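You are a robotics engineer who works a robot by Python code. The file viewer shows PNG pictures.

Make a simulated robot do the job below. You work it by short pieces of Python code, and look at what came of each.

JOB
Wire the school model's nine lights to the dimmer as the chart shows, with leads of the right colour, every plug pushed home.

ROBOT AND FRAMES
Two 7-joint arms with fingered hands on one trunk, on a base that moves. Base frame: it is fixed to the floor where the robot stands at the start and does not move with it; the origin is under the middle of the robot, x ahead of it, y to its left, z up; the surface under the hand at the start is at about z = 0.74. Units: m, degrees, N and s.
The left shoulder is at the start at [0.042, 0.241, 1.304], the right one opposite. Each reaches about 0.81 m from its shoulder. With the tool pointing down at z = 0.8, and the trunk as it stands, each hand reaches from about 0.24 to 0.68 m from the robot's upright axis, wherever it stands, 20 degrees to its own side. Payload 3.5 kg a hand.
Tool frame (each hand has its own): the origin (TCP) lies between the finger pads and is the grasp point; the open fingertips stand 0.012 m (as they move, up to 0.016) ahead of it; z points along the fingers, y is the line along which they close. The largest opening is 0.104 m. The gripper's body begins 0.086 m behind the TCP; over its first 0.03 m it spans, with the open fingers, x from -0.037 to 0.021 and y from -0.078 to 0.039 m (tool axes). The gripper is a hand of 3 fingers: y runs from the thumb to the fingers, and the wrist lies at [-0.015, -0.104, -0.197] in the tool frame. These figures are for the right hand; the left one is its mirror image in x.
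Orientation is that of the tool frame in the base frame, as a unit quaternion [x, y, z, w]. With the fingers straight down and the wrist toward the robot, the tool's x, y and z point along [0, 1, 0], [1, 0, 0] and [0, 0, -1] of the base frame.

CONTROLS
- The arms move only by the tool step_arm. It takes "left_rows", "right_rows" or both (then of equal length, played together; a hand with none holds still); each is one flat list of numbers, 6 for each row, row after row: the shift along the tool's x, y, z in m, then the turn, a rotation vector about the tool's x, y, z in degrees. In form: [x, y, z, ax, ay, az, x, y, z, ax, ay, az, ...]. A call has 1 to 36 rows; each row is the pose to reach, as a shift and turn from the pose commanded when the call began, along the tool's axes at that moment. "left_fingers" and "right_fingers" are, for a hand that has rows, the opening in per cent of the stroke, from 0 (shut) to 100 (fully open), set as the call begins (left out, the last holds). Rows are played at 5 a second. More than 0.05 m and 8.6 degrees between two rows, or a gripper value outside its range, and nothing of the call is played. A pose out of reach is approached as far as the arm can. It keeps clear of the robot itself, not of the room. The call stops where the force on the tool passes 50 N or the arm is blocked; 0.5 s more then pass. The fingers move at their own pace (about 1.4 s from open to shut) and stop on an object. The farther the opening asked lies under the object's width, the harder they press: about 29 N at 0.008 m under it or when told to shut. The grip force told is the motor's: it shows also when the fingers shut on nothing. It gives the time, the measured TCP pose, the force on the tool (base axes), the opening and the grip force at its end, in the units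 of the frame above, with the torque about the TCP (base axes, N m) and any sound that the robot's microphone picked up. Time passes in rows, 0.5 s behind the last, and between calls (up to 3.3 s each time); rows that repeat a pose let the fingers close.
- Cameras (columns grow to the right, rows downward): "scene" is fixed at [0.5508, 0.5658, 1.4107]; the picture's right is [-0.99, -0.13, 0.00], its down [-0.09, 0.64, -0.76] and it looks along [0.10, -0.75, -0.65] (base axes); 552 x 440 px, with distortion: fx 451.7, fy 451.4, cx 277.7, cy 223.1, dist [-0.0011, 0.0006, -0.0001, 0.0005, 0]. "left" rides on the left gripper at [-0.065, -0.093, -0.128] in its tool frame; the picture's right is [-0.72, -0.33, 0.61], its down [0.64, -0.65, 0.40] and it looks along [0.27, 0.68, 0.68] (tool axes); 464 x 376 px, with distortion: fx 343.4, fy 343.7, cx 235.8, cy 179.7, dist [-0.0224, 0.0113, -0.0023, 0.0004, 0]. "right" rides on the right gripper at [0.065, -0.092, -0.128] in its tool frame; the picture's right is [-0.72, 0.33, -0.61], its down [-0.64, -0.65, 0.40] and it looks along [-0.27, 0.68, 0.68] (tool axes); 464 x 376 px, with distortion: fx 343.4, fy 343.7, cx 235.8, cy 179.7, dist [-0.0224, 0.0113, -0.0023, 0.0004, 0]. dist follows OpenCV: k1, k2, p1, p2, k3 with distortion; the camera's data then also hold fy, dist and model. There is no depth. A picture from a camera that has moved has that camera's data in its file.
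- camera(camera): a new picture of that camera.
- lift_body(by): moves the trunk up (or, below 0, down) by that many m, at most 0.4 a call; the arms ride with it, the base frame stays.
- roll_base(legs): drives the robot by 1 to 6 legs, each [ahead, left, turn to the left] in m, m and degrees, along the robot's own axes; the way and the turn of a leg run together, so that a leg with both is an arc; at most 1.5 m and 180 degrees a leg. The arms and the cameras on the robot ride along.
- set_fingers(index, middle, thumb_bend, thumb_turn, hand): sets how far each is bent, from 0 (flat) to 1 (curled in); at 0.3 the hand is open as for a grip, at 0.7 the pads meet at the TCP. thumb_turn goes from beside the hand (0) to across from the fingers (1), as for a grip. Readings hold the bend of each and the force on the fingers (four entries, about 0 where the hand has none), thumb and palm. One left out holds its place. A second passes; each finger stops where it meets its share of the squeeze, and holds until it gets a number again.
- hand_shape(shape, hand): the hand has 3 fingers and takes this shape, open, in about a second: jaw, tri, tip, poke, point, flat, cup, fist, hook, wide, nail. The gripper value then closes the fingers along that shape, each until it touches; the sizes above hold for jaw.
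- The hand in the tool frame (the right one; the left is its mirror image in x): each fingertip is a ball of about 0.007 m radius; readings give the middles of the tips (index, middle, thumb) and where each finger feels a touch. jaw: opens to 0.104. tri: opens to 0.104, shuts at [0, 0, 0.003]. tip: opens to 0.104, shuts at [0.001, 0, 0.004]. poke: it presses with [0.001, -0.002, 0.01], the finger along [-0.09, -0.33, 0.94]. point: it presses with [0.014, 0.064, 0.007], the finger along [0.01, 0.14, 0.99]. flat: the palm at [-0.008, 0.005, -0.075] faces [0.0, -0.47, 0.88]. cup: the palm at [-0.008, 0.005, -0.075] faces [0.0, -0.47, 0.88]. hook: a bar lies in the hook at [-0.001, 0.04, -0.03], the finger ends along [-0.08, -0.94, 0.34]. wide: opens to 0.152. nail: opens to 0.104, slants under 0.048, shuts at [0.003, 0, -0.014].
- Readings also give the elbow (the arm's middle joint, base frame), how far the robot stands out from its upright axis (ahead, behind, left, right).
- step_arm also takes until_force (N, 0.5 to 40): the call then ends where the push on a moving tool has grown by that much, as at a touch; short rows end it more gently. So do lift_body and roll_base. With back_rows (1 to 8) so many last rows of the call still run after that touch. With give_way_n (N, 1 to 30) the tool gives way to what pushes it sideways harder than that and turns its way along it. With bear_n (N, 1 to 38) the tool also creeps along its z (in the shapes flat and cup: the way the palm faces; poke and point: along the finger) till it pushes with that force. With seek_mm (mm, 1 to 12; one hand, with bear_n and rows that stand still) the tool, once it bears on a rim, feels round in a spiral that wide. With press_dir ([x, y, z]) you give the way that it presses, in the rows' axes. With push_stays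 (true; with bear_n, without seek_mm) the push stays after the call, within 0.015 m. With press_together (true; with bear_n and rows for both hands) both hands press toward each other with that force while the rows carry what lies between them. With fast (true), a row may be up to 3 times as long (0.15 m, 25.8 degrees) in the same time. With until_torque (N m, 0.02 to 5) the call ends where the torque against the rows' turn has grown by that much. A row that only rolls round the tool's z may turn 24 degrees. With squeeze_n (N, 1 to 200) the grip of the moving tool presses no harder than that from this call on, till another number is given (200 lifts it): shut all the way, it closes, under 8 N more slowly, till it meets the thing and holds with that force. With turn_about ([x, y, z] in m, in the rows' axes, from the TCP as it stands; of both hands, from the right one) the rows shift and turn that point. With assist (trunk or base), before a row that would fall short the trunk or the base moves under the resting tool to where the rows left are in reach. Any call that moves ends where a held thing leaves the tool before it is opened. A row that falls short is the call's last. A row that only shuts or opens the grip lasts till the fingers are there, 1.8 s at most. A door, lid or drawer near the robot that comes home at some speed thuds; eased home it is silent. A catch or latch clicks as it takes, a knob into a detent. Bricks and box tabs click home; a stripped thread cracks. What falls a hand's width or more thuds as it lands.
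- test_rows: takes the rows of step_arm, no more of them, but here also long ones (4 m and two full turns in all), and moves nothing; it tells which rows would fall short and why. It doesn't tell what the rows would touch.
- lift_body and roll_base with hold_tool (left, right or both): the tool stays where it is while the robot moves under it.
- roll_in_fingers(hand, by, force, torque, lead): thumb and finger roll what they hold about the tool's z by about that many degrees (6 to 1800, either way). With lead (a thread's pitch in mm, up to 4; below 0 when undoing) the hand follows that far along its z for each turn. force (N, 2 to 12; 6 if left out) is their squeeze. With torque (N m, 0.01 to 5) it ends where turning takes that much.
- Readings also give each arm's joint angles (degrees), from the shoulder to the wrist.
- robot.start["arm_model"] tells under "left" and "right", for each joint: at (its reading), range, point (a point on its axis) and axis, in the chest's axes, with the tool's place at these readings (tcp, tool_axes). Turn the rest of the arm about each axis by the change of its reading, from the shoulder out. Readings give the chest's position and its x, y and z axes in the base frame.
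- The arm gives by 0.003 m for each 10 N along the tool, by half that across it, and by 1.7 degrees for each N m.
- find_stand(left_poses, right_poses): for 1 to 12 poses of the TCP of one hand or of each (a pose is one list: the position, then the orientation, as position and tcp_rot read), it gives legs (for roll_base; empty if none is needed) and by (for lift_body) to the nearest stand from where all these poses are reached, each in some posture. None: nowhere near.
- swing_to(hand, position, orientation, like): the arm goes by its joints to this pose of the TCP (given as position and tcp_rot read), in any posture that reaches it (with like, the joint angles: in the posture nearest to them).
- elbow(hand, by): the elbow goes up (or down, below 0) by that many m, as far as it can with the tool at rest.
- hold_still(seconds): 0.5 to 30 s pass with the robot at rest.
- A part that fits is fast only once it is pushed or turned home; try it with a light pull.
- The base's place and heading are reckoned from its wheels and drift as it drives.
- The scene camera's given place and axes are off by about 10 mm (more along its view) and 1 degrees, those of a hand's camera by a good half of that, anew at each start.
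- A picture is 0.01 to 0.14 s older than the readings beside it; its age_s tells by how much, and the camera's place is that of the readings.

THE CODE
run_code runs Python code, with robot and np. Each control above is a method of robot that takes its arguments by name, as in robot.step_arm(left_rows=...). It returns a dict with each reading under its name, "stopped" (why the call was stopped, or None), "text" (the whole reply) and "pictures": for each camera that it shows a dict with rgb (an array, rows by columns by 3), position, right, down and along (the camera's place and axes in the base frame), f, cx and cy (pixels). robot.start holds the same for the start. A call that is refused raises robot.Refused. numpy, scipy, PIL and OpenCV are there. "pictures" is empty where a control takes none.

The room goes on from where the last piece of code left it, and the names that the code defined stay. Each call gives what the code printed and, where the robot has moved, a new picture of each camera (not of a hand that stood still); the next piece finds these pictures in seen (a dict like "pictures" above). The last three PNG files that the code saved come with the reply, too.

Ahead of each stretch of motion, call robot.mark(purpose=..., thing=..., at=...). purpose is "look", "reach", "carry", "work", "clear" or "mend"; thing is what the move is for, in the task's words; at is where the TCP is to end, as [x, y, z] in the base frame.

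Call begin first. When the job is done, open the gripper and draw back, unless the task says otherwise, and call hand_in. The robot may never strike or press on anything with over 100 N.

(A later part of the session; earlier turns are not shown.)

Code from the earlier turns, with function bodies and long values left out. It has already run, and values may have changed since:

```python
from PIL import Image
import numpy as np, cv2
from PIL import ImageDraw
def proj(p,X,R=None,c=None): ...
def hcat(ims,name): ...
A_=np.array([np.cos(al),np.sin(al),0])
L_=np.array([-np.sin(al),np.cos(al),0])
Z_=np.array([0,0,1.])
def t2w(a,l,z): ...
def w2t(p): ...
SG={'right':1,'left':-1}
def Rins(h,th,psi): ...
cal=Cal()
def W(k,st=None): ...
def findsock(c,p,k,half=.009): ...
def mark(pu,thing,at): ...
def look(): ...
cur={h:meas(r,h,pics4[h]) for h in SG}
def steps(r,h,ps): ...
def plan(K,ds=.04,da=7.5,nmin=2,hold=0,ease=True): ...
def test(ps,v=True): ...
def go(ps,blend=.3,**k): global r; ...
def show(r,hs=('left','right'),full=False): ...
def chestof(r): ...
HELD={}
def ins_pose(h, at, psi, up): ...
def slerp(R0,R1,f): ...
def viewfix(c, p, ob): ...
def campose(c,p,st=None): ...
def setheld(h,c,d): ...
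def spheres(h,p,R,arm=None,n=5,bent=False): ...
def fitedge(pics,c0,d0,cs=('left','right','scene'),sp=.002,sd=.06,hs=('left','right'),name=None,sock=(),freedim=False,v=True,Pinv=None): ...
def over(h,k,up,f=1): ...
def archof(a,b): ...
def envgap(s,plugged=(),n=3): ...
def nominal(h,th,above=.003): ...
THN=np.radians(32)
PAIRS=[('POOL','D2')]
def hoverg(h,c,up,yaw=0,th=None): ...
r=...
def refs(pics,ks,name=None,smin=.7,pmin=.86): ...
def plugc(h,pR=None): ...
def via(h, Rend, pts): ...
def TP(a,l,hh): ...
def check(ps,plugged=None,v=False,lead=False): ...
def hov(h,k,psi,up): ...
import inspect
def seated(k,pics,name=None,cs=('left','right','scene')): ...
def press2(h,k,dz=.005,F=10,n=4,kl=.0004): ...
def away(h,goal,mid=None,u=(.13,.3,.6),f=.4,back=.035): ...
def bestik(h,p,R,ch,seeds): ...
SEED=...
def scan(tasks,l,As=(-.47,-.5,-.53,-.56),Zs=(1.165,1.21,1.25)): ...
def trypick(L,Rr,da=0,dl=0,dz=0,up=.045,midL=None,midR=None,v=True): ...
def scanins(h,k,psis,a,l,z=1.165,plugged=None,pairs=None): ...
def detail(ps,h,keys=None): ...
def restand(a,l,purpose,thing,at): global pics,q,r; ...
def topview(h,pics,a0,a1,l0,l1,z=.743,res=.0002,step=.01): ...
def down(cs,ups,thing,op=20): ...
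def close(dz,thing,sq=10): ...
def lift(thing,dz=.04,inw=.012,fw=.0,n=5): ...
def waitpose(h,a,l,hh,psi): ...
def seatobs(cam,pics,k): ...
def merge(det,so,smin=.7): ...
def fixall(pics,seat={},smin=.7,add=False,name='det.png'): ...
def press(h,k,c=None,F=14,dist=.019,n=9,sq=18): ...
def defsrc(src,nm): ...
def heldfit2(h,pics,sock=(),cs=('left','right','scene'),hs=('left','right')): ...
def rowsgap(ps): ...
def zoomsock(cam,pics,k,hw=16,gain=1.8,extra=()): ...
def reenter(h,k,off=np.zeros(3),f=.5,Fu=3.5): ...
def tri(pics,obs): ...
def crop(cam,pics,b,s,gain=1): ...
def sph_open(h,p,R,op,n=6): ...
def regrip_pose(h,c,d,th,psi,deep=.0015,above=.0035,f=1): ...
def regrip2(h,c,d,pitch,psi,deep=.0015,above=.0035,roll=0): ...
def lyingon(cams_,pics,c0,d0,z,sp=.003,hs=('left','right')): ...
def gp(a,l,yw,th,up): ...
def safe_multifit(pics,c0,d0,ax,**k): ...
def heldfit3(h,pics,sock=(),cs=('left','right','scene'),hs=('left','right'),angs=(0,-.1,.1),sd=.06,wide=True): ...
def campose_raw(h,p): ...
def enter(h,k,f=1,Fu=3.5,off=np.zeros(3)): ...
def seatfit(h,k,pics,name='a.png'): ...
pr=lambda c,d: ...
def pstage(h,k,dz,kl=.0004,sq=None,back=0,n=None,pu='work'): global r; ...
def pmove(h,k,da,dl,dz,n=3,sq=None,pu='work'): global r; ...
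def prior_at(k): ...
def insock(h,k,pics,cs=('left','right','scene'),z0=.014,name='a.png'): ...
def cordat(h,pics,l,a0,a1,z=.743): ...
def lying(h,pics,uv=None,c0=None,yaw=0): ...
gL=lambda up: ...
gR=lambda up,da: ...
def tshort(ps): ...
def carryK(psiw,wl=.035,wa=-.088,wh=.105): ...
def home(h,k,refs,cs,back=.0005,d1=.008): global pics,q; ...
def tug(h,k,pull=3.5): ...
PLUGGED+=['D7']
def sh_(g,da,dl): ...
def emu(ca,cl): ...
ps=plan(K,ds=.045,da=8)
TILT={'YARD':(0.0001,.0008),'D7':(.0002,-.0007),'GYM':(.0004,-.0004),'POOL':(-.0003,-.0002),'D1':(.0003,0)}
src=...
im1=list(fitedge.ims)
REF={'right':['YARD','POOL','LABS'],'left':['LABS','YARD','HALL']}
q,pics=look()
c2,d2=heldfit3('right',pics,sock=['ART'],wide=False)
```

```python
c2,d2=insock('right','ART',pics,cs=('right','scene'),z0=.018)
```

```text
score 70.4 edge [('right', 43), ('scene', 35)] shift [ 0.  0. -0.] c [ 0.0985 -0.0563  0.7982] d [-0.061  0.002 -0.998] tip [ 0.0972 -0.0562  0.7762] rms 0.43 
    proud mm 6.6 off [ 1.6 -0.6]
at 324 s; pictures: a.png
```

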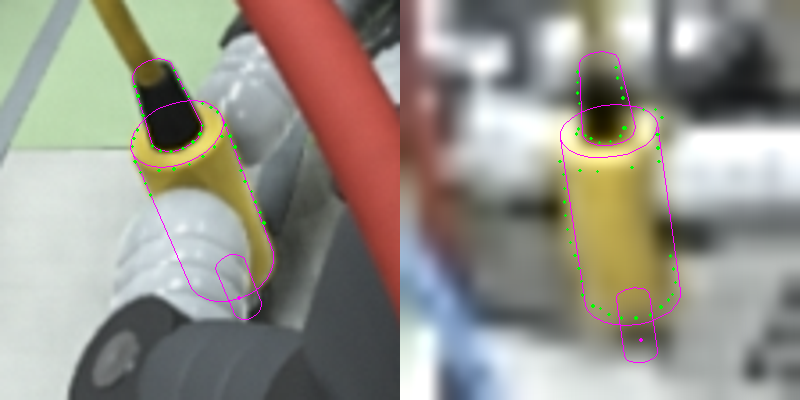

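```python
def home(h,k,refs,cs,c=None,back=.0004):
    global q,pics
    R=cur[h][1]; f=np.r_[R[:2,2],0]; f/=np.linalg.norm(f)
    off=np.zeros(2) if c is None else np.clip((w2t(c)-w2t(W(k)))[:2],-.0016,.0016)*.85
    ok=pmove(h,k,-off[0]-back*f@A_,-off[1]-back*f@L_,float(np.clip(.0085-r[h+'_ft_force'][2]/1750,.005,.009)),n=4,sq=15)
    for it in range(2):
        q,pics=look(); fixall(pics,refs,name=None)
        c,d=insock(h,k,pics,cs=cs,z0=.014 if ok or it else .017)
        proud=c[2]-W(k)[2]-.0128; Fz=r[h+'_ft_force'][2]
        if ok or it==1: break
        off=np.clip((w2t(c)-w2t(W(k)))[:2],-.0016,.0016); off*=(np.linalg.norm(off)>.0005)
        ok=pmove(h,k,-off[0]-back*f@A_,-off[1]-back*f@L_,float(np.clip(proud+(13.5-Fz)/1750+.0005,.004,.0095)),n=4,sq=19)
    return ok,c,d
ok,c2,d2=home('right','ART',{'right':REF['right']},('right','scene'),c2)
```

```text
stage None False F [ 0.8 -0.4  7.6] tcp [ 0.0989 -0.0493  0.7913] g 15.3 [13.8, 0.0] [[0.0009, 0.005, -0.0089], None, [0.0019, -0.0067, -0.0097]]
right YARD off [0.9 1.7] d [-0.019 -0.066 -0.998]
right POOL off [0.6 1.4] d [ 0.014  0.006 -1.   ]
right LABS off [1.2 2.6] d [-0.018 -0.003 -1.   ]
right ['YARD', 'POOL', 'LABS'] [-0.4 -0.7 -0.5]
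score 71.2 edge [('right', 46), ('scene', 34)] shift [ 0.  0. -0.] c [ 0.0985 -0.0559  0.7958] d [-0.06  -0.037 -0.998] tip [ 0.0972 -0.0567  0.7739] rms 0.53 
    proud mm 4.3 off [ 1.6 -0.2]
  stage None True F [4.6 1.7 7.8] tcp [ 0.0982 -0.0486  0.7837] g 18.7 [20.2, 0.1] [[-0.0012, 0.0052, -0.0094], None, [0.0008, -0.0069, -0.0101]]
right YARD off [-0.3  0.4] d [-0.007 -0.053 -0.999]
right POOL off [0.6 1.9] d [ 0.009  0.002 -1.   ]
right ['YARD', 'POOL'] [ 0.7  0.3 -0.7]
score 76.3 edge [('right', 48), ('scene', 36)] shift [ 0.  0. -0.] c [ 0.0971 -0.0554  0.7916] d [-0.01  -0.04  -0.999] tip [ 0.0969 -0.0563  0.7696] rms 0.41 
    proud mm 0.1 off [0.2 0.3]
at 327 s; pictures: scene, right, a.png
```

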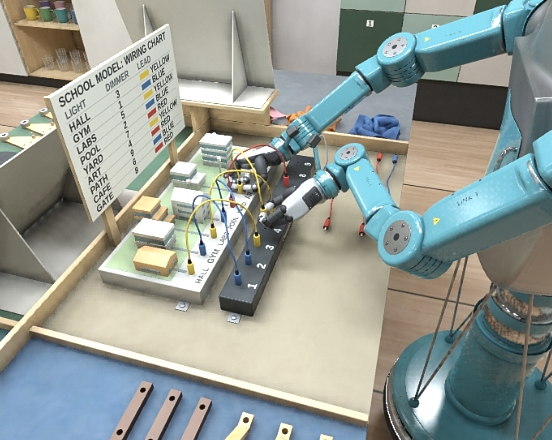

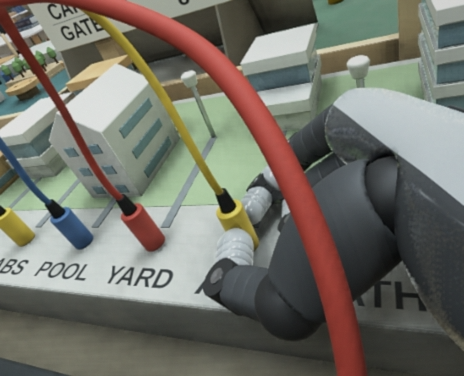

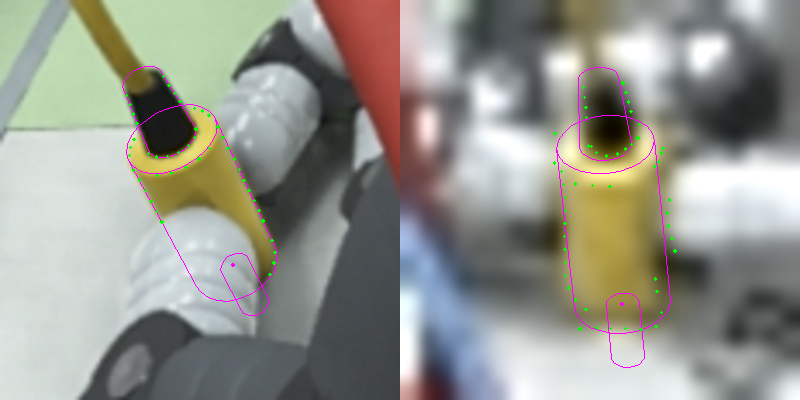

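```python
held=tug('right','ART'); print(held)
PLUGGED+=['ART']; cal.used=list(PLUGGED)+['D4']
q,pics=look(); so=fixall(pics,{'right':['YARD','POOL'],'left':['LABS','YARD','HALL']},name=None)
insock('right','ART',pics,cs=('right','scene'),name=None)
c,d=heldfit3('left',pics,sock=['D4']); im1=list(fitedge.ims); print(w2t(W('D4')))
heldfit3('left',pics,sock=['D4'],cs=('left',),wide=False)
hcat(im1+[crop('scene',pics,(245,200,285,240),10)],'a.png')
```

```text
tug F [ 1.3  1.1 -5.6]  []
True
right YARD off [0.3 0.1] d [-0.011 -0.057 -0.998]
right POOL off [-0.1 -0.7] d [ 0.02   0.012 -1.   ]
left LABS off [-1.5 -2.2] d [-0.01   0.004 -1.   ]
left YARD off [-0.9 -1.9] d [-0.019 -0.057 -0.998]
left HALL off [-1.4 -2.1] d [-0.013  0.023 -1.   ]
left ['LABS', 'YARD', 'HALL'] [ 1.1  1.7 -0.1]
right ['YARD', 'POOL'] [-0.5 -0.2  0.3]
score 63.7 edge [('right', 39), ('scene', 31)] shift [-0. -0.  0.] c [ 0.0962 -0.0559  0.7916] d [ 0.075 -0.025 -0.997] tip [ 0.0979 -0.0565  0.7697] rms 0.45 
    proud mm 0.0 off [-0.7 -0.2]
score 57.1 edge [('left', 46), ('scene', 20)] shift [-0. -0. -0.] c [0.0017 0.0578 0.821 ] d [-0.078  0.    -0.997] tip [-0.      0.0578  0.799 ] rms 0.48 
   in tool [-0.4  0.4 -9.1] [0.887 0.001 0.461] lean 27.5 pt-p [-0.4  1.8  0.8]
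[0.     0.056  0.7788]
score 42.1 edge [('left', 45)] shift [ 0.  0. -0.] c [0.0008 0.0562 0.8226] d [-0.074 -0.003 -0.997] tip [-0.0008  0.0562  0.8007] rms 0.39 
   in tool [ -1.3  -1.1 -10.8] [ 0.885 -0.003  0.465] lean 27.7 pt-p [-0.4  1.8  0.8]
at 329 s; pictures: scene, a.png
```

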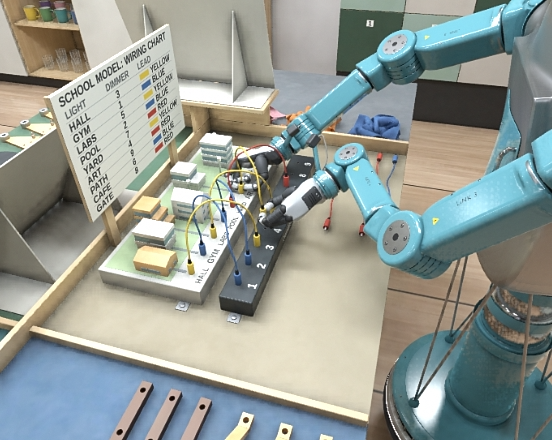

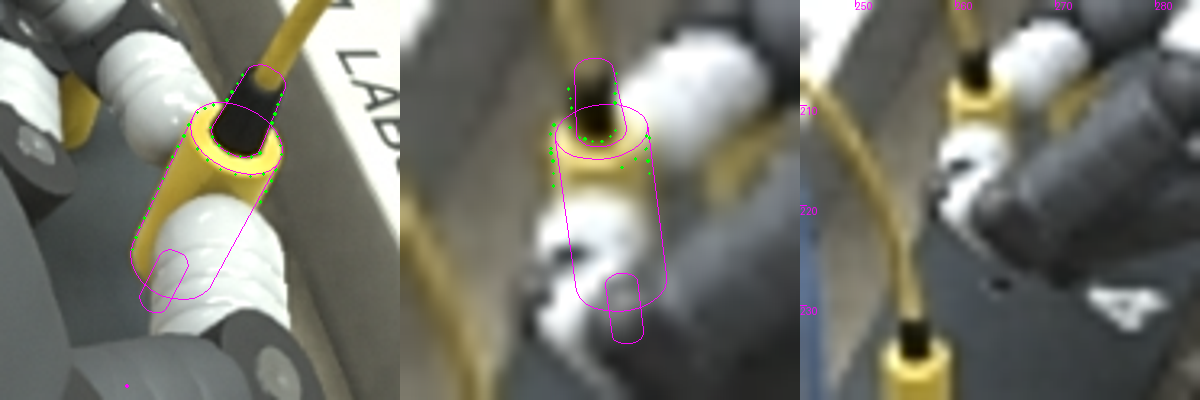

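```python
p,R=cur['right']; wp=t2w(-.01,-.245,.865); Rw=Rins('right',np.radians(42),np.radians(80))
K={'right':[(.16,p-.002*Z_,R),(.42,p-.04*R[:,2],R),(.72,t2w(.075,-.17,.85),R),(1,wp,Rw)]}
ps=plan(K,ds=.035,da=8,nmin=12); check(ps)
if test(ps):
    mark('clear','let go of plug in ART',wp); go(ps,right_fingers=19); show(r,('right',),full=True)
def scenefix(pics,ks):
    p=pics['scene']; p.pop('fix',None); ob={}
    for k in ks:
        d=findsock('scene',p,k,.009)
        if d is not None and d['sc']>.6: ob[k]=d['uv']; print('scene',k,round(d['sc'],2),(np.array(d['off'])*1e3).round(1))
    if ob: viewfix('scene',p,ob)
q,pics=look(); so=fixall(pics,{'right':['D7'],'left':['LABS','YARD','HALL']},name=None); scenefix(pics,['D4','D6'])
c,d=heldfit3('left',pics,sock=['D4']); im1=list(fitedge.ims)
insock('right','ART',pics,cs=('right','scene'),name=None)
hcat(im1+fitedge.ims,'a.png')
```

```text
14 rows; hand gap 0.066 joint margin 8.1
    right env [((-0.004, 0), 'ART'), ((0.006, 1), 'box1'), ((0.023, 4), 'box7')] arch [((0.011, 0), 'YARD'), ((0.08, 0), 'LABS')]
14 rows: every row is in reach
t 331.9 stopped None []
  right tcp [-0.0093 -0.2472  0.8659] cur [-0.0098 -0.2457  0.8653] F [-0.1, -0.4, -0.7] T [0.02, 0.02, 0.05] w 0.0199 g 0.0 ff [0.0, 0.0, 0.0, 0.0, 0.1, 0.0]
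      tips [0.0032, 0.0181, -0.012] [0.0035, -0.0182, -0.0151] touch None
      q [86.0, 65.5, -107.1, 100.8, 39.2, -6.1, 102.1] elbow [-0.348 -0.515  1.118]
right D7 off [0.9 0.7] d [-0.02   0.059 -0.998]
left LABS off [-1.4 -2.1] d [-0.007  0.005 -1.   ]
left YARD off [-1.  -1.8] d [-0.017 -0.057 -0.998]
left HALL off [-1.4 -2.1] d [-0.012  0.024 -1.   ]
left ['LABS', 'YARD', 'HALL'] [1.  1.6 0. ]
right ['PATH', 'CAFE', 'GATE', 'D6', 'D8', 'D7'] [-0.6 -0.1 -0. ]
scene D4 0.91 [0.2 0.2 0. ]
score 60.1 edge [('left', 46), ('scene', 24)] shift [-0. -0.  0.] c [0.0012 0.0575 0.8212] d [-0.075  0.003 -0.997] tip [-0.0005  0.0576  0.7993] rms 0.46 
   in tool [-0.3  0.1 -9.7] [0.886 0.003 0.464] lean 27.6 pt-p [-0.5  1.7  0.7]
score 89.7 edge [('right', 60), ('scene', 39)] shift [-0. -0.  0.] c [ 0.096  -0.055   0.7924] d [ 0.042 -0.043 -0.998] tip [ 0.0969 -0.0559  0.7704] rms 0.44 
    proud mm 0.8 off [-0.9  0.7]
at 332 s; pictures: scene, right, a.png
```

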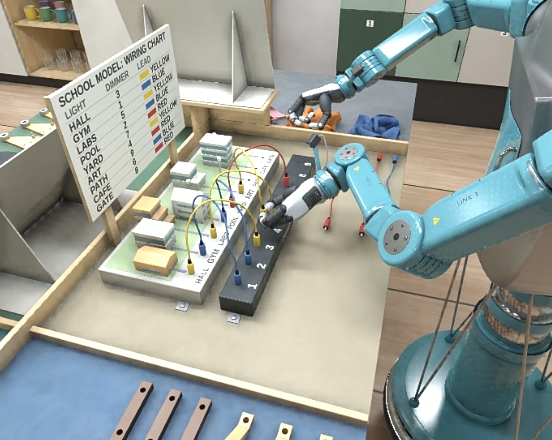

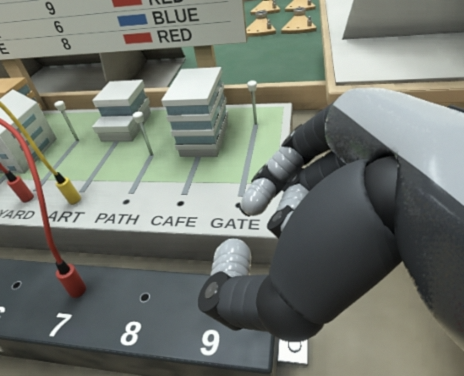

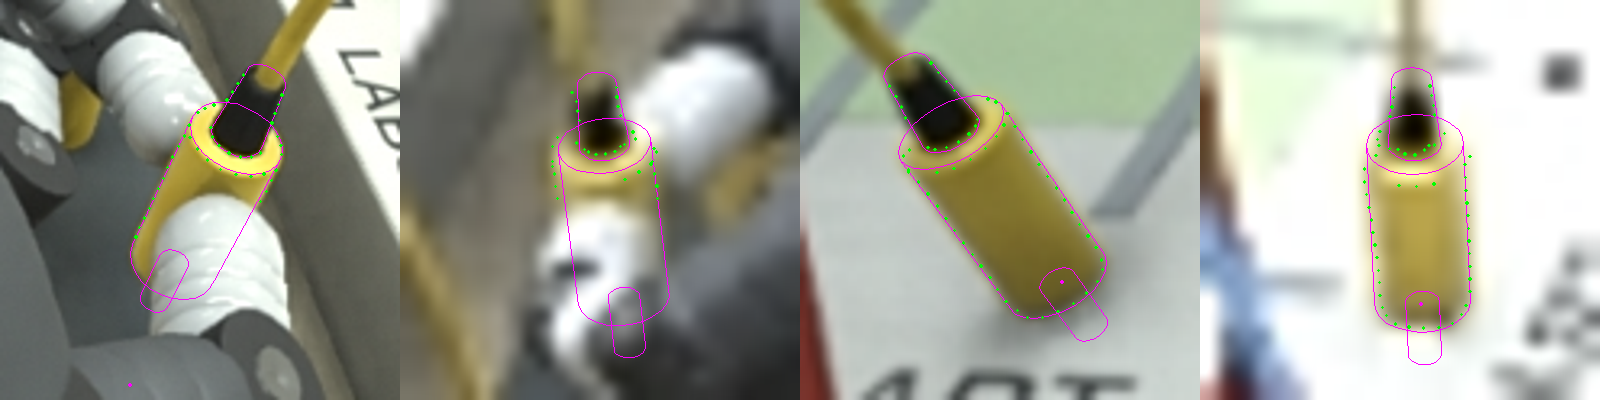

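```python
TILT['ART']=(-.0007,.0006)
setheld('left',c,d)
g=over('left','D4',-.012,.75); print(tshort({'left':[over('left','D4',.003,.75),g]}),envgap(spheres('left',*g),PLUGGED,4))
enter('left','D4',f=.75)
q,pics=look(); so=fixall(pics,{'left':['LABS','YARD','HALL']},name=None)
c,d=heldfit3('left',pics,sock=['D4'],wide=False); im1=list(fitedge.ims)
c_,d_=insock('left','D4',pics,cs=('left','scene'),z0=.018,name=None); hcat(im1+fitedge.ims,'a.png')
```

```text
['every row is in reach'] [(0.001, 'box0'), (0.01, 'D5'), (0.01, 'D3'), (0.039, 'box12')]
t 334.8 stopped stopped in row 11 (left hand): the force on the tool changed by as much as was asked; the commanded pose now lies on the row's line, as far along as the tool got []
  left tcp [0.0107 0.0559 0.7932] cur [0.0093 0.0559 0.7932] F [-0.3, -1.2, 0.5] T [0.01, -0.03, 0.03] w 0.0077 g 9.2 ff [7.5, 0.1, 0.0, 0.0, 7.7, 0.0]
      tips [-0.0037, 0.01, -0.014] [-0.0031, -0.0135, -0.0155] touch [[-0.0018, 0.0055, -0.0097], None, [-0.0006, -0.0073, -0.0095]]
tip rel socket [ 0.5  0.  -2.5]
left LABS off [ 0.3 -1.6] d [-0.016  0.001 -1.   ]
left YARD off [ 0.2 -2. ] d [-0.03  -0.06  -0.998]
left HALL off [ 1.2 -0.1] d [-0.015  0.022 -1.   ]
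left ['LABS', 'YARD', 'HALL'] [ 0.7  2.  -0.4]
right ['PATH', 'CAFE', 'D6', 'D8'] [ 0.   0.4 -0.2]
score 58.6 edge [('left', 46), ('scene', 24)] shift [-0. -0.  0.] c [0.0027 0.0564 0.7983] d [-0.16  -0.001 -0.987] tip [-0.0008  0.0564  0.7766] rms 0.55 
   in tool [-1.2  0.5 -8.2] [0.94  0.003 0.34 ] lean 19.9 pt-p [0.2 2.  0.5]
score 57.8 edge [('left', 46), ('scene', 24)] shift [ 0.  0. -0.] c [0.0028 0.0565 0.7983] d [-0.154  0.002 -0.988] tip [-0.0006  0.0565  0.7765] rms 0.59 
    proud mm 6.7 off [2.8 0.5]
at 335 s; pictures: scene, left, a.png
```

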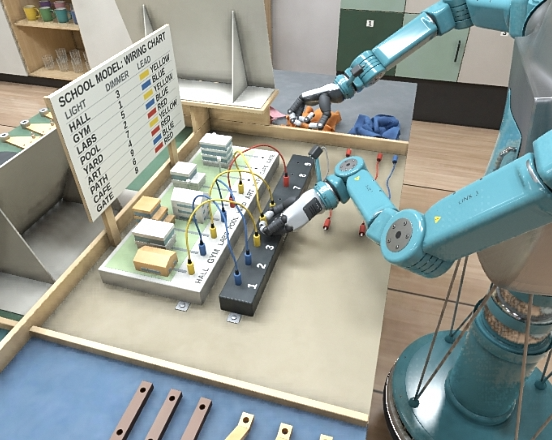

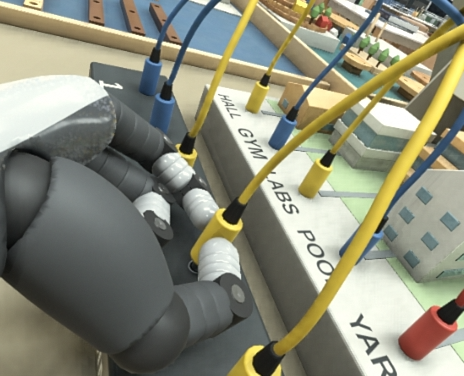

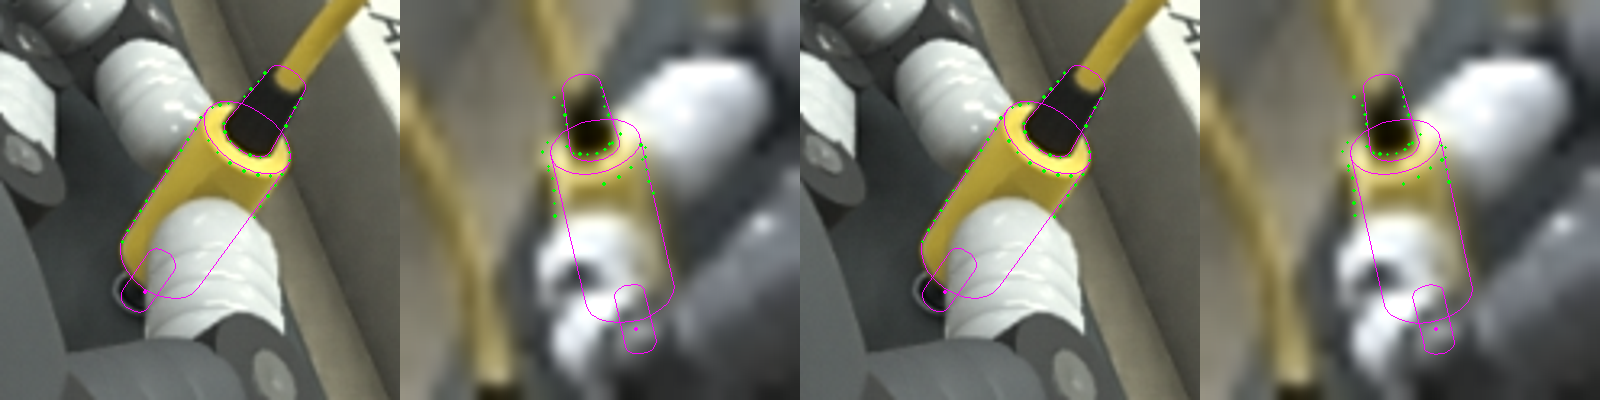

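```python
pmove('left','D4',-.004,0,.002,n=3)
q,pics=look(); so=fixall(pics,{'left':['LABS','YARD','HALL']},name=None)
c,d=insock('left','D4',pics,cs=('left','scene'),z0=.018,name=None); im1=list(fitedge.ims)
c_,d_=heldfit3('left',pics,sock=['D4'],wide=False)
hcat(im1+[zoomsock('left',pics,'D4',16,1.6,extra=[c+.022*d]).resize((400,400))],'a.png')
```

```text
stage None False F [1.5 0.2 2.4] tcp [0.0062 0.0553 0.7927] g 9.7 [8.2, 0.0] [[-0.0013, 0.0049, -0.009], None, [-0.002, -0.0085, -0.0101]]
left LABS off [ 0.4 -1.2] d [-0.024 -0.004 -1.   ]
left YARD off [ 0.5 -1.7] d [-0.034 -0.063 -0.997]
left HALL off [1.3 0.4] d [-0.014  0.025 -1.   ]
left ['LABS', 'YARD', 'HALL'] [ 0.5  1.7 -0.5]
right ['PATH', 'CAFE', 'D6', 'D8'] [ 0.   0.4 -0.2]
score 57.4 edge [('left', 49), ('scene', 19)] shift [-0.2 -0.2  0.3] c [-0.0009  0.0557  0.7986] d [-0.003  0.018 -1.   ] tip [-0.001   0.0561  0.7766] rms 0.6 
    proud mm 7.0 off [-0.9 -0.3]
score 57.9 edge [('left', 49), ('scene', 22)] shift [-0. -0.  0.] c [-0.0007  0.056   0.7981] d [-0.012  0.011 -1.   ] tip [-0.001   0.0562  0.7761] rms 0.6 
   in tool [-3.   0.1 -8.6] [0.879 0.012 0.476] lean 28.4 pt-p [0.3 1.8 0.5]
at 336 s; pictures: scene, left, a.png
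```

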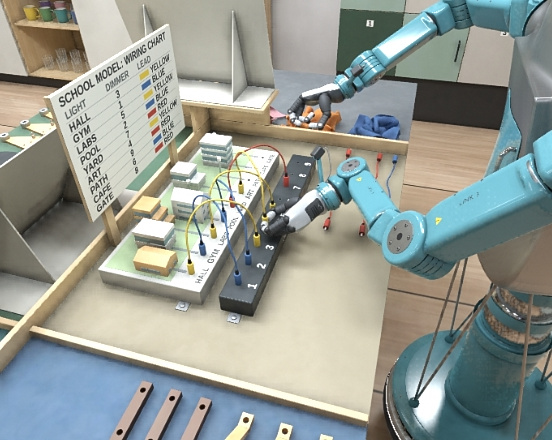

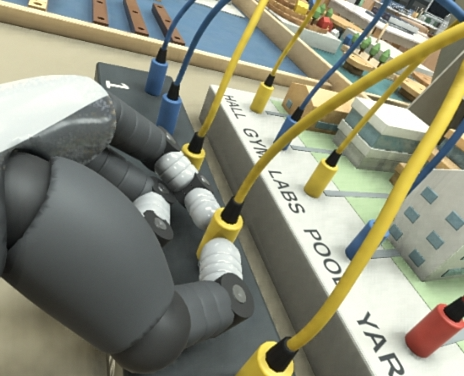

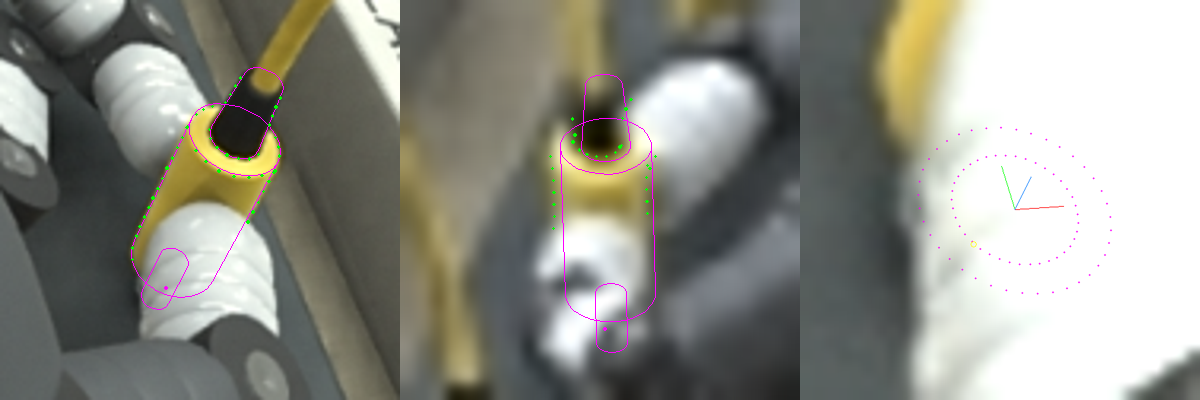

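```python
def tiltoff(k,c,d): return -np.array([d@A_,d@L_])*(c[2]-W(k)[2]+.002)
def home(h,k,refs,cs,c=None,d=None,back=.0004):
    global q,pics
    R=cur[h][1]; f=np.r_[R[:2,2],0]; f/=np.linalg.norm(f)
    off=np.zeros(2) if c is None else np.clip(tiltoff(k,c,d),-.002,.002)*.9
    ok=pmove(h,k,-off[0]-back*f@A_,-off[1]-back*f@L_,float(np.clip(.0085-r[h+'_ft_force'][2]/1750,.005,.009)),n=4,sq=15)
    for it in range(2):
        q,pics=look(); fixall(pics,refs,name=None)
        c,d=insock(h,k,pics,cs=cs,z0=.014 if ok or it else .017)
        proud=c[2]-W(k)[2]-.0128; Fz=r[h+'_ft_force'][2]
        if ok or it==1: break
        off=np.clip(tiltoff(k,c,d),-.0016,.0016); off*=(np.linalg.norm(off)>.0005)
        ok=pmove(h,k,-off[0]-back*f@A_,-off[1]-back*f@L_,float(np.clip(proud+(13.5-Fz)/1750+.0005,.004,.0095)),n=4,sq=19)
    return ok,c,d
ok,c,d=home('left','D4',{'left':['LABS','YARD','HALL']},('left','scene'),c,d,back=.0002)
```

```text
stage None False F [0.5 0.5 8.2] tcp [0.0062 0.0561 0.7885] g 15.0 [13.7, 0.0] [[-0.0018, 0.0049, -0.0102], None, [-0.0016, -0.0081, -0.01]]
left LABS off [ 0.9 -0.2] d [-0.022 -0.003 -1.   ]
left YARD off [ 1.2 -0.4] d [-0.033 -0.064 -0.997]
left HALL off [1.7 0.9] d [-0.016  0.023 -1.   ]
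left ['LABS', 'YARD', 'HALL'] [-0.4  0.6 -0.4]
right ['PATH', 'CAFE', 'D6', 'D8'] [ 0.   0.4 -0.2]
score 62.7 edge [('left', 49), ('scene', 28)] shift [-0. -0.  0.] c [-0.0009  0.057   0.7962] d [ 0.024 -0.004 -1.   ] tip [-0.0004  0.0569  0.7742] rms 0.65 
    proud mm 4.6 off [-0.9  1. ]
  stage None True F [ 2.4  1.8 14.9] tcp [0.0052 0.056  0.7825] g 18.7 [17.9, 2.8] [[0.0003, 0.0049, -0.0094], [0.0187, 0.0235, -0.0277], [-0.0021, -0.0078, -0.0104]]
left LABS off [-1.2 -2.9] d [-0.004  0.009 -1.   ]
left YARD off [-1.  -1.8] d [ 0.    -0.052 -0.999]
left HALL off [-0.4 -3.1] d [-0.01   0.029 -1.   ]
left ['LABS', 'YARD', 'HALL'] [0.  1.4 0.8]
right ['PATH', 'CAFE', 'D6', 'D8'] [ 0.1 -0.2 -0.7]
score 66.3 edge [('left', 49), ('scene', 33)] shift [ 0.  0. -0.] c [-0.0007  0.0569  0.7912] d [ 0.012 -0.029 -1.   ] tip [-0.0004  0.0563  0.7692] rms 0.64 
    proud mm -0.4 off [-0.7  0.9]
at 338 s; pictures: scene, left, a.png
```

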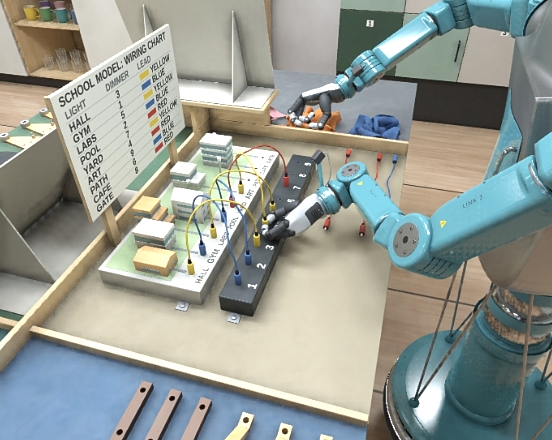

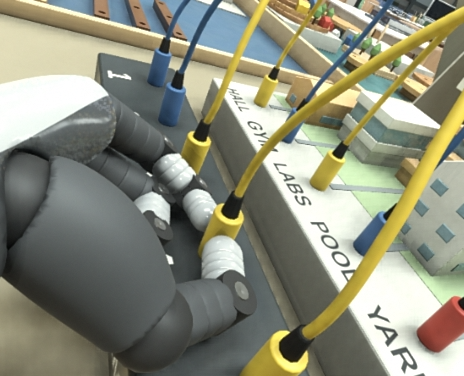

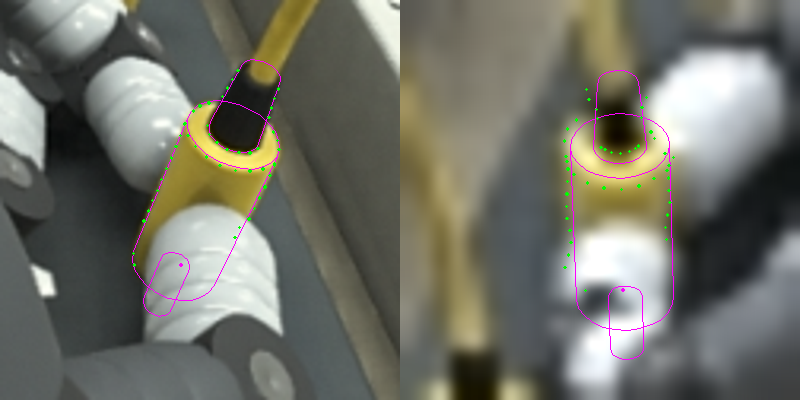

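```python
held=tug('left','D4'); print(held)
PLUGGED+=['D4']; PAIRS.append(('ART','D4')); cal.used=list(PLUGGED)
for h in SG: HELD[h]=nominal(h,THN); HELD[h]['c'][2]-=.001
SEED['right'].append(np.radians([70,10,-100,60,40,0,100]))
tasks=[('PATH','right',ins_pose('right',W('PATH'),68,-.009)),('D9','left',ins_pose('left',W('D9'),45,-.009)),('CAFE','right',ins_pose('right',W('CAFE'),85,-.009)),('D6','left',ins_pose('left',W('D6'),0,-.009)),('GATE','right',ins_pose('right',W('GATE'),72,-.009)),('D8','left',ins_pose('left',W('D8'),0,-.009)),
('B3L','left',hoverg('left',W('B3L'),.04)),('B3R','right',hoverg('right',W('B3R'),.04))]
ch=chestof(r)
for l in(-.18,-.21,-.24): print(l); scan(tasks,l,As=(-.50,-.515,-.53),Zs=(1.165,))
```

```text
tug F [-0.  -0.6 -4.4]  []
True
-0.18
1.165 -0.5 [('PATH', 20), ('D9', 21), ('CAFE', 37), ('D6', 15), ('GATE', 41), ('D8', 3), ('B3L', 16), ('B3R', 11)]
1.165 -0.515 [('PATH', 18), ('D9', 21), ('CAFE', 32), ('D6', 15), ('GATE', 40), ('D8', 2), ('B3L', 17), ('B3R', 12)]
1.165 -0.53 [('PATH', 16), ('D9', 20), ('CAFE', 27), ('D6', 15), ('GATE', 39), ('D8', 1), ('B3L', 19), ('B3R', 14)]
-0.21
1.165 -0.5 [('PATH', 15), ('D9', 25), ('CAFE', 32), ('D6', 18), ('GATE', 36), ('D8', 7), ('B3L', 12), ('B3R', 14)]
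1.165 -0.515 [('PATH', 12), ('D9', 25), ('CAFE', 27), ('D6', 18), ('GATE', 35), ('D8', 6), ('B3L', 13), ('B3R', 16)]
1.165 -0.53 [('PATH', 8), ('D9', 24), ('CAFE', 17), ('D6', 18), ('GATE', 34), ('D8', 6), ('B3L', 15), ('B3R', 18)]
-0.24
1.165 -0.5 [('PATH', 8), ('D9', 29), ('CAFE', 26), ('D6', 21), ('GATE', 31), ('D8', 10), ('B3L', 8), ('B3R', 18)]
1.165 -0.515 [('PATH', 4), ('D9', 29), ('CAFE', 20), ('D6', 21), ('GATE', 30), ('D8', 10), ('B3L', 10), ('B3R', 19)]
1.165 -0.53 [('PATH', -24), ('D9', 28), ('CAFE', -5), ('D6', 20), ('GATE', 28), ('D8', 9), ('B3L', 12), ('B3R', 19)]
at 340 s; pictures: scene, left
```

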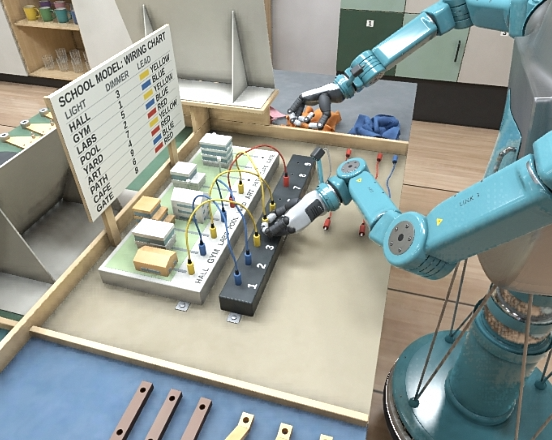

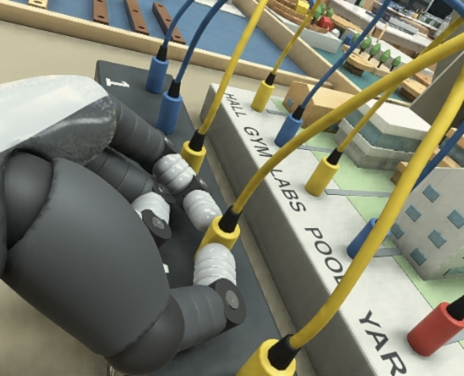

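```python
cw=w2t(chestof(r)[0]); da,dl=-.517-cw[0],-.21-cw[1]; print(cw,da,dl)
G={'left':sh_(hoverg('left',W('R2L'),.052),da,dl),'right':sh_(hoverg('right',W('R2R'),.058),da,dl)}
pr_,Rr_=cur['right']
K={'left':away('left',G['left'],mid=t2w(-.085,.10,.825),f=.35,back=.04),'right':[(.15,pr_,Rr_),(.6,t2w(-.07,-.225,.845),slerp(Rr_,G['right'][1],.55)),(1,*G['right'])]}
ps=plan(K,ds=.04,da=8); check(ps,v=True)
if test(ps):
    mark('reach','red lead',G['left'][0]); go(ps,left_fingers=17); show(r,full=True)
    q,pics=look(); insock('left','D4',pics,cs=('scene','left'),name='b.png')
```

```text
[-0.5091 -0.0102  1.1641] -0.00788787842679639 -0.19980784235849047
31 rows; hand gap [0.182 0.182 0.182 0.182 0.182 0.182 0.183 0.185 0.18  0.172 0.165 0.159 0.15  0.141 0.133 0.125 0.117 0.11  0.102 0.094 0.087 0.08  0.074 0.069 0.064 0.06
 0.057 0.054 0.052 0.051 0.049] joint margin 8.4
    left env [((-0.001, 0), 'D4'), ((0.01, 0), 'box0'), ((0.012, 0), 'D5')] arch [((0.01, 0), 'ART'), ((0.018, 0), 'HALL')]
    right env [((0.04, 30), 'box0'), ((0.061, 30), 'D7'), ((0.061, 30), 'box12')] arch [((0.062, 30), 'YARD'), ((0.132, 30), 'LABS')]
    boot spread [0.312 0.312 0.312 0.312 0.312 0.312 0.31  0.306 0.302 0.298 0.294 0.291 0.29  0.289 0.29  0.291 0.292 0.292 0.291 0.29  0.289 0.287 0.286 0.285 0.284 0.283
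 0.282 0.281 0.281 0.281 0.281]
31 rows: every row is in reach
t 347.6 stopped None []
  left tcp [-0.1126  0.1706  0.7904] cur [-0.1124  0.1711  0.7914] F [0.5, 0.0, -0.1] T [0.03, -0.04, 0.0] w 0.0178 g 0.0 ff [0.0, 0.0, 0.0, 0.1, 0.0, 0.0]
      tips [-0.0014, 0.0158, -0.0132] [-0.0019, -0.017, -0.0152] touch None
      q [32.3, 20.1, -54.3, 113.2, -18.3, -107.3, 34.9] elbow [-0.359  0.31   0.901]
  right tcp [-0.1044 -0.1724  0.7981] cur [-0.1053 -0.1718  0.7979] F [1.0, -0.4, 0.1] T [0.03, 0.03, -0.05] w 0.0199 g 0.1 ff [0.0, 0.0, 0.0, 0.0, 0.0, 0.0]
      tips [0.0032, 0.0181, -0.012] [0.0035, -0.0182, -0.0151] touch None
      q [92.4, 18.1, -120.9, 110.0, 37.9, -97.6, 93.7] elbow [-0.199 -0.323  1.112]
score 37.6 edge [('scene', 40)] shift [ 0.  -0.1 -0.1] c [0.0001 0.0559 0.794 ] d [-0.004  0.006 -1.   ] tip [0.     0.0561 0.772 ] rms 0.3 
    proud mm 2.4 off [ 0.1 -0.1]
at 348 s; pictures: scene, right, left, b.png
```

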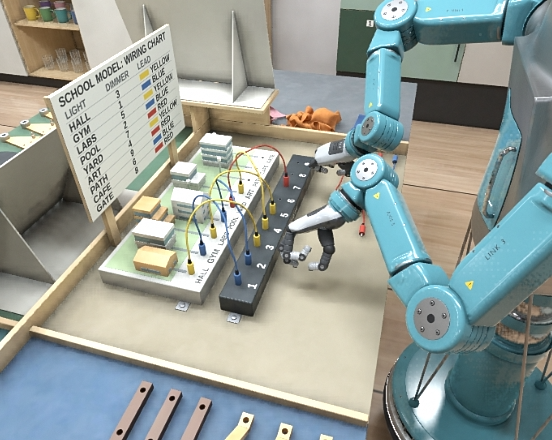

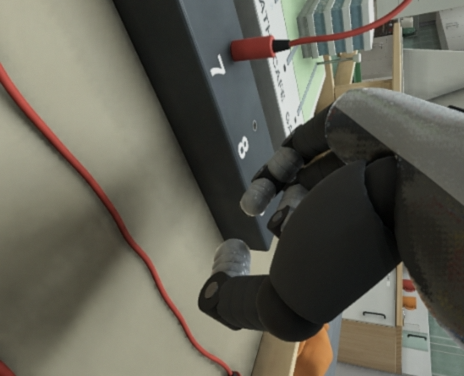

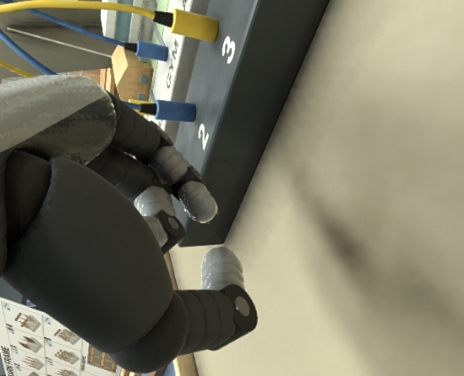

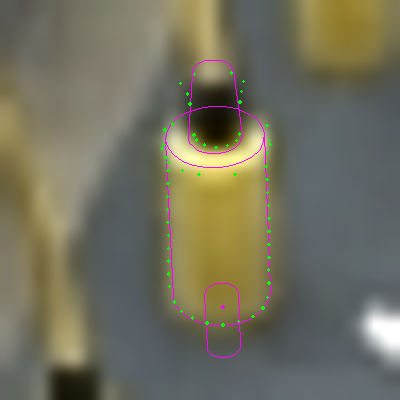

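```python
def sidezoom(cam,pics,k,half=.03,S=360,gain=1.2):
    p=pics[cam]; R,cc_=campose(cam,p); v=W(k)-cc_; v[2]=0; v/=np.linalg.norm(v); e=np.cross(v,Z_)
    zz,xx=np.meshgrid(np.linspace(.045,-.015,S),np.linspace(-half/1.5,half/1.5,int(S/1.5)),indexing='ij')
    X=W(k)+zz[...,None]*Z_+xx[...,None]*e; uv=proj(p,X.reshape(-1,3),R,cc_).reshape(zz.shape+(2,)).astype(np.float32)
    I=Image.fromarray(cv2.remap(np.clip(np.asarray(p['rgb'],float)*gain,0,255).astype(np.uint8),uv[...,0],uv[...,1],cv2.INTER_CUBIC)); d=ImageDraw.Draw(I)
    for z in(0,.026,.0365): y=(.045-z)/.06*S; d.line([0,y,40,y],fill=(255,0,255)); d.line([I.width-40,y,I.width,y],fill=(255,0,255))
    d.text((2,2),cam[0]+' '+k,fill=(255,0,255)); return I
hcat([sidezoom('scene',pics,k,gain=1) for k in('D3','D4','D5')]+[sidezoom('left',pics,k) for k in('D2','D3')]+[sidezoom('right',pics,'D7',gain=1.5)],'a.png')
for k in('D3','D4','D5'): insock('left',k,pics,cs=('scene',),name=None)
```

```text
score 40.3 edge [('scene', 44)] shift [ 0.  -0.  -0.1] c [-0.0003  0.1129  0.7936] d [ 0.017 -0.051 -0.999] tip [0.0001 0.1117 0.7716] rms 0.34 
    proud mm 2.0 off [-0.3  0.9]
score 37.6 edge [('scene', 40)] shift [ 0.  -0.1 -0.1] c [0.0001 0.0559 0.794 ] d [-0.004  0.006 -1.   ] tip [0.     0.0561 0.772 ] rms 0.3 
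    proud mm 2.4 off [ 0.1 -0.1]
score 37.1 edge [('scene', 39)] shift [ 0.  -0.1 -0. ] c [0.     0.0006 0.7936] d [ 0.    -0.034 -0.999] tip [ 0.     -0.0002  0.7716] rms 0.26 
    proud mm 2.1 off [0.  0.6]
at 348 s; pictures: a.png
```

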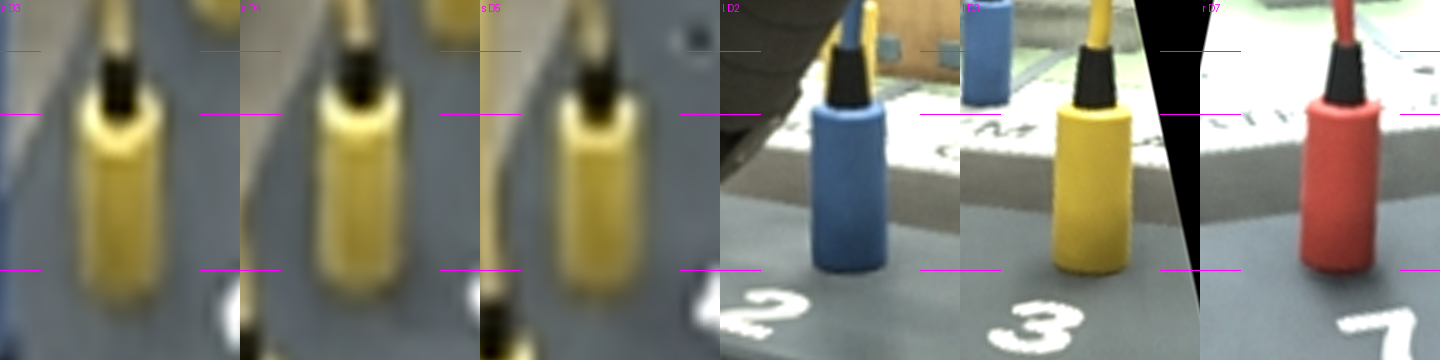

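```python
x,y,hd=r['robot x, y, heading']; b=w2t(np.array([x,y,0])); BT=(b[0]+da,b[1]+dl)
restand(b[0]+da*.55,b[1]-.112,'reach','red lead',hoverg('left',W('R2L'),.05)[0]); print(w2t(cur['left'][0]))
hcat([sidezoom('left',pics,k) for k in('D4','D5')]+[sidezoom('scene',pics,k,gain=1) for k in('D3','D4','D5')],'a.png')
```

```text
None [0.1006, -0.2508, -7.9]
[-0.1185  0.06    0.7905]
at 349 s; pictures: scene, right, left, a.png
```

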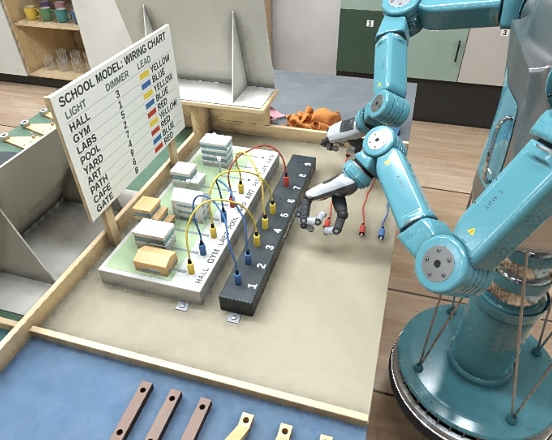

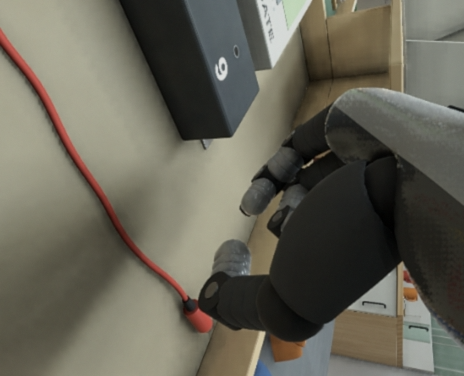

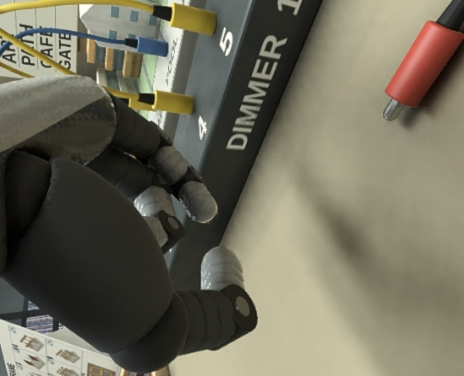

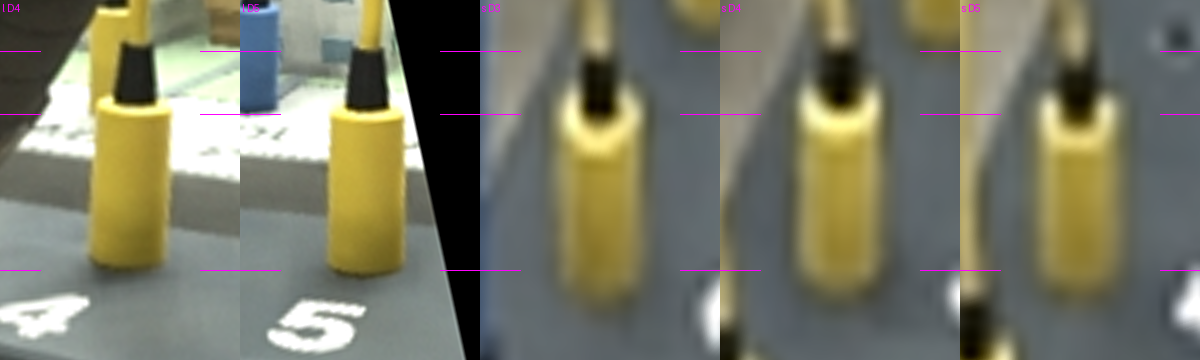

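```python
TILT['D4']=(.0001,-.0006)
restand(BT[0],BT[1],'reach','red lead',hoverg('left',W('R2L'),.05)[0]); show(r,full=True); print(w2t(chestof(r)[0]))
cL,yL,iL=lying('left',pics,c0=W('R2L')); cR,yR,iR=lying('right',pics,c0=W('R2R'))
print(w2t(cL),np.degrees(yL),w2t(cR),np.degrees(yR)); hcat([iL,iR,topview('right',pics,-.19,-.05,-.44,-.30,res=.00035,step=.014)],'a.png')
```

```text
None [0.0884, -0.3383, -7.6]
t 350.4 stopped None []
  left tcp [-0.1205 -0.0264  0.7903] cur [-0.1205 -0.0264  0.7903] F [-0.5, -0.3, -0.4] T [0.0, 0.01, 0.01] w 0.0178 g 0.1 ff [0.0, 0.0, 0.1, 0.0, 0.0, 0.1]
      tips [-0.0014, 0.0158, -0.0132] [-0.0019, -0.0173, -0.0137] touch None
      q [32.3, 20.1, -54.2, 113.1, -18.3, -107.3, 34.9] elbow [-0.367  0.115  0.904]
  right tcp [-0.1109 -0.3692  0.7979] cur [-0.1109 -0.3692  0.7979] F [0.0, -0.6, 0.0] T [0.05, 0.02, 0.01] w 0.0199 g 0.0 ff [0.1, 0.0, 0.0, 0.0, 0.1, 0.0]
      tips [0.0032, 0.0181, -0.012] [0.0035, -0.0182, -0.0151] touch None
      q [92.4, 18.2, -120.9, 110.1, 37.9, -97.6, 93.7] elbow [-0.209 -0.52   1.112]
[-0.5163 -0.2092  1.1657]
edge [('left', 57)] shift [ 0.1  0.1 -0.1] c [-0.1187 -0.0372  0.7468] d [ 0.006  1.    -0.001] tip [-0.1186 -0.0152  0.7468] rms 0.47 
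edge [('right', 58)] shift [ 0.1 -0.2 -0.2] c [-0.1134 -0.3664  0.7467] d [ 0.035 -0.999 -0.001] tip [-0.1126 -0.3884  0.7466] rms 0.5 
[-0.1188 -0.0373  0.7469] -0.32573512327815407 [-0.1135 -0.3662  0.7469] 2.012593762763007
at 350 s; pictures: scene, right, left, a.png
```

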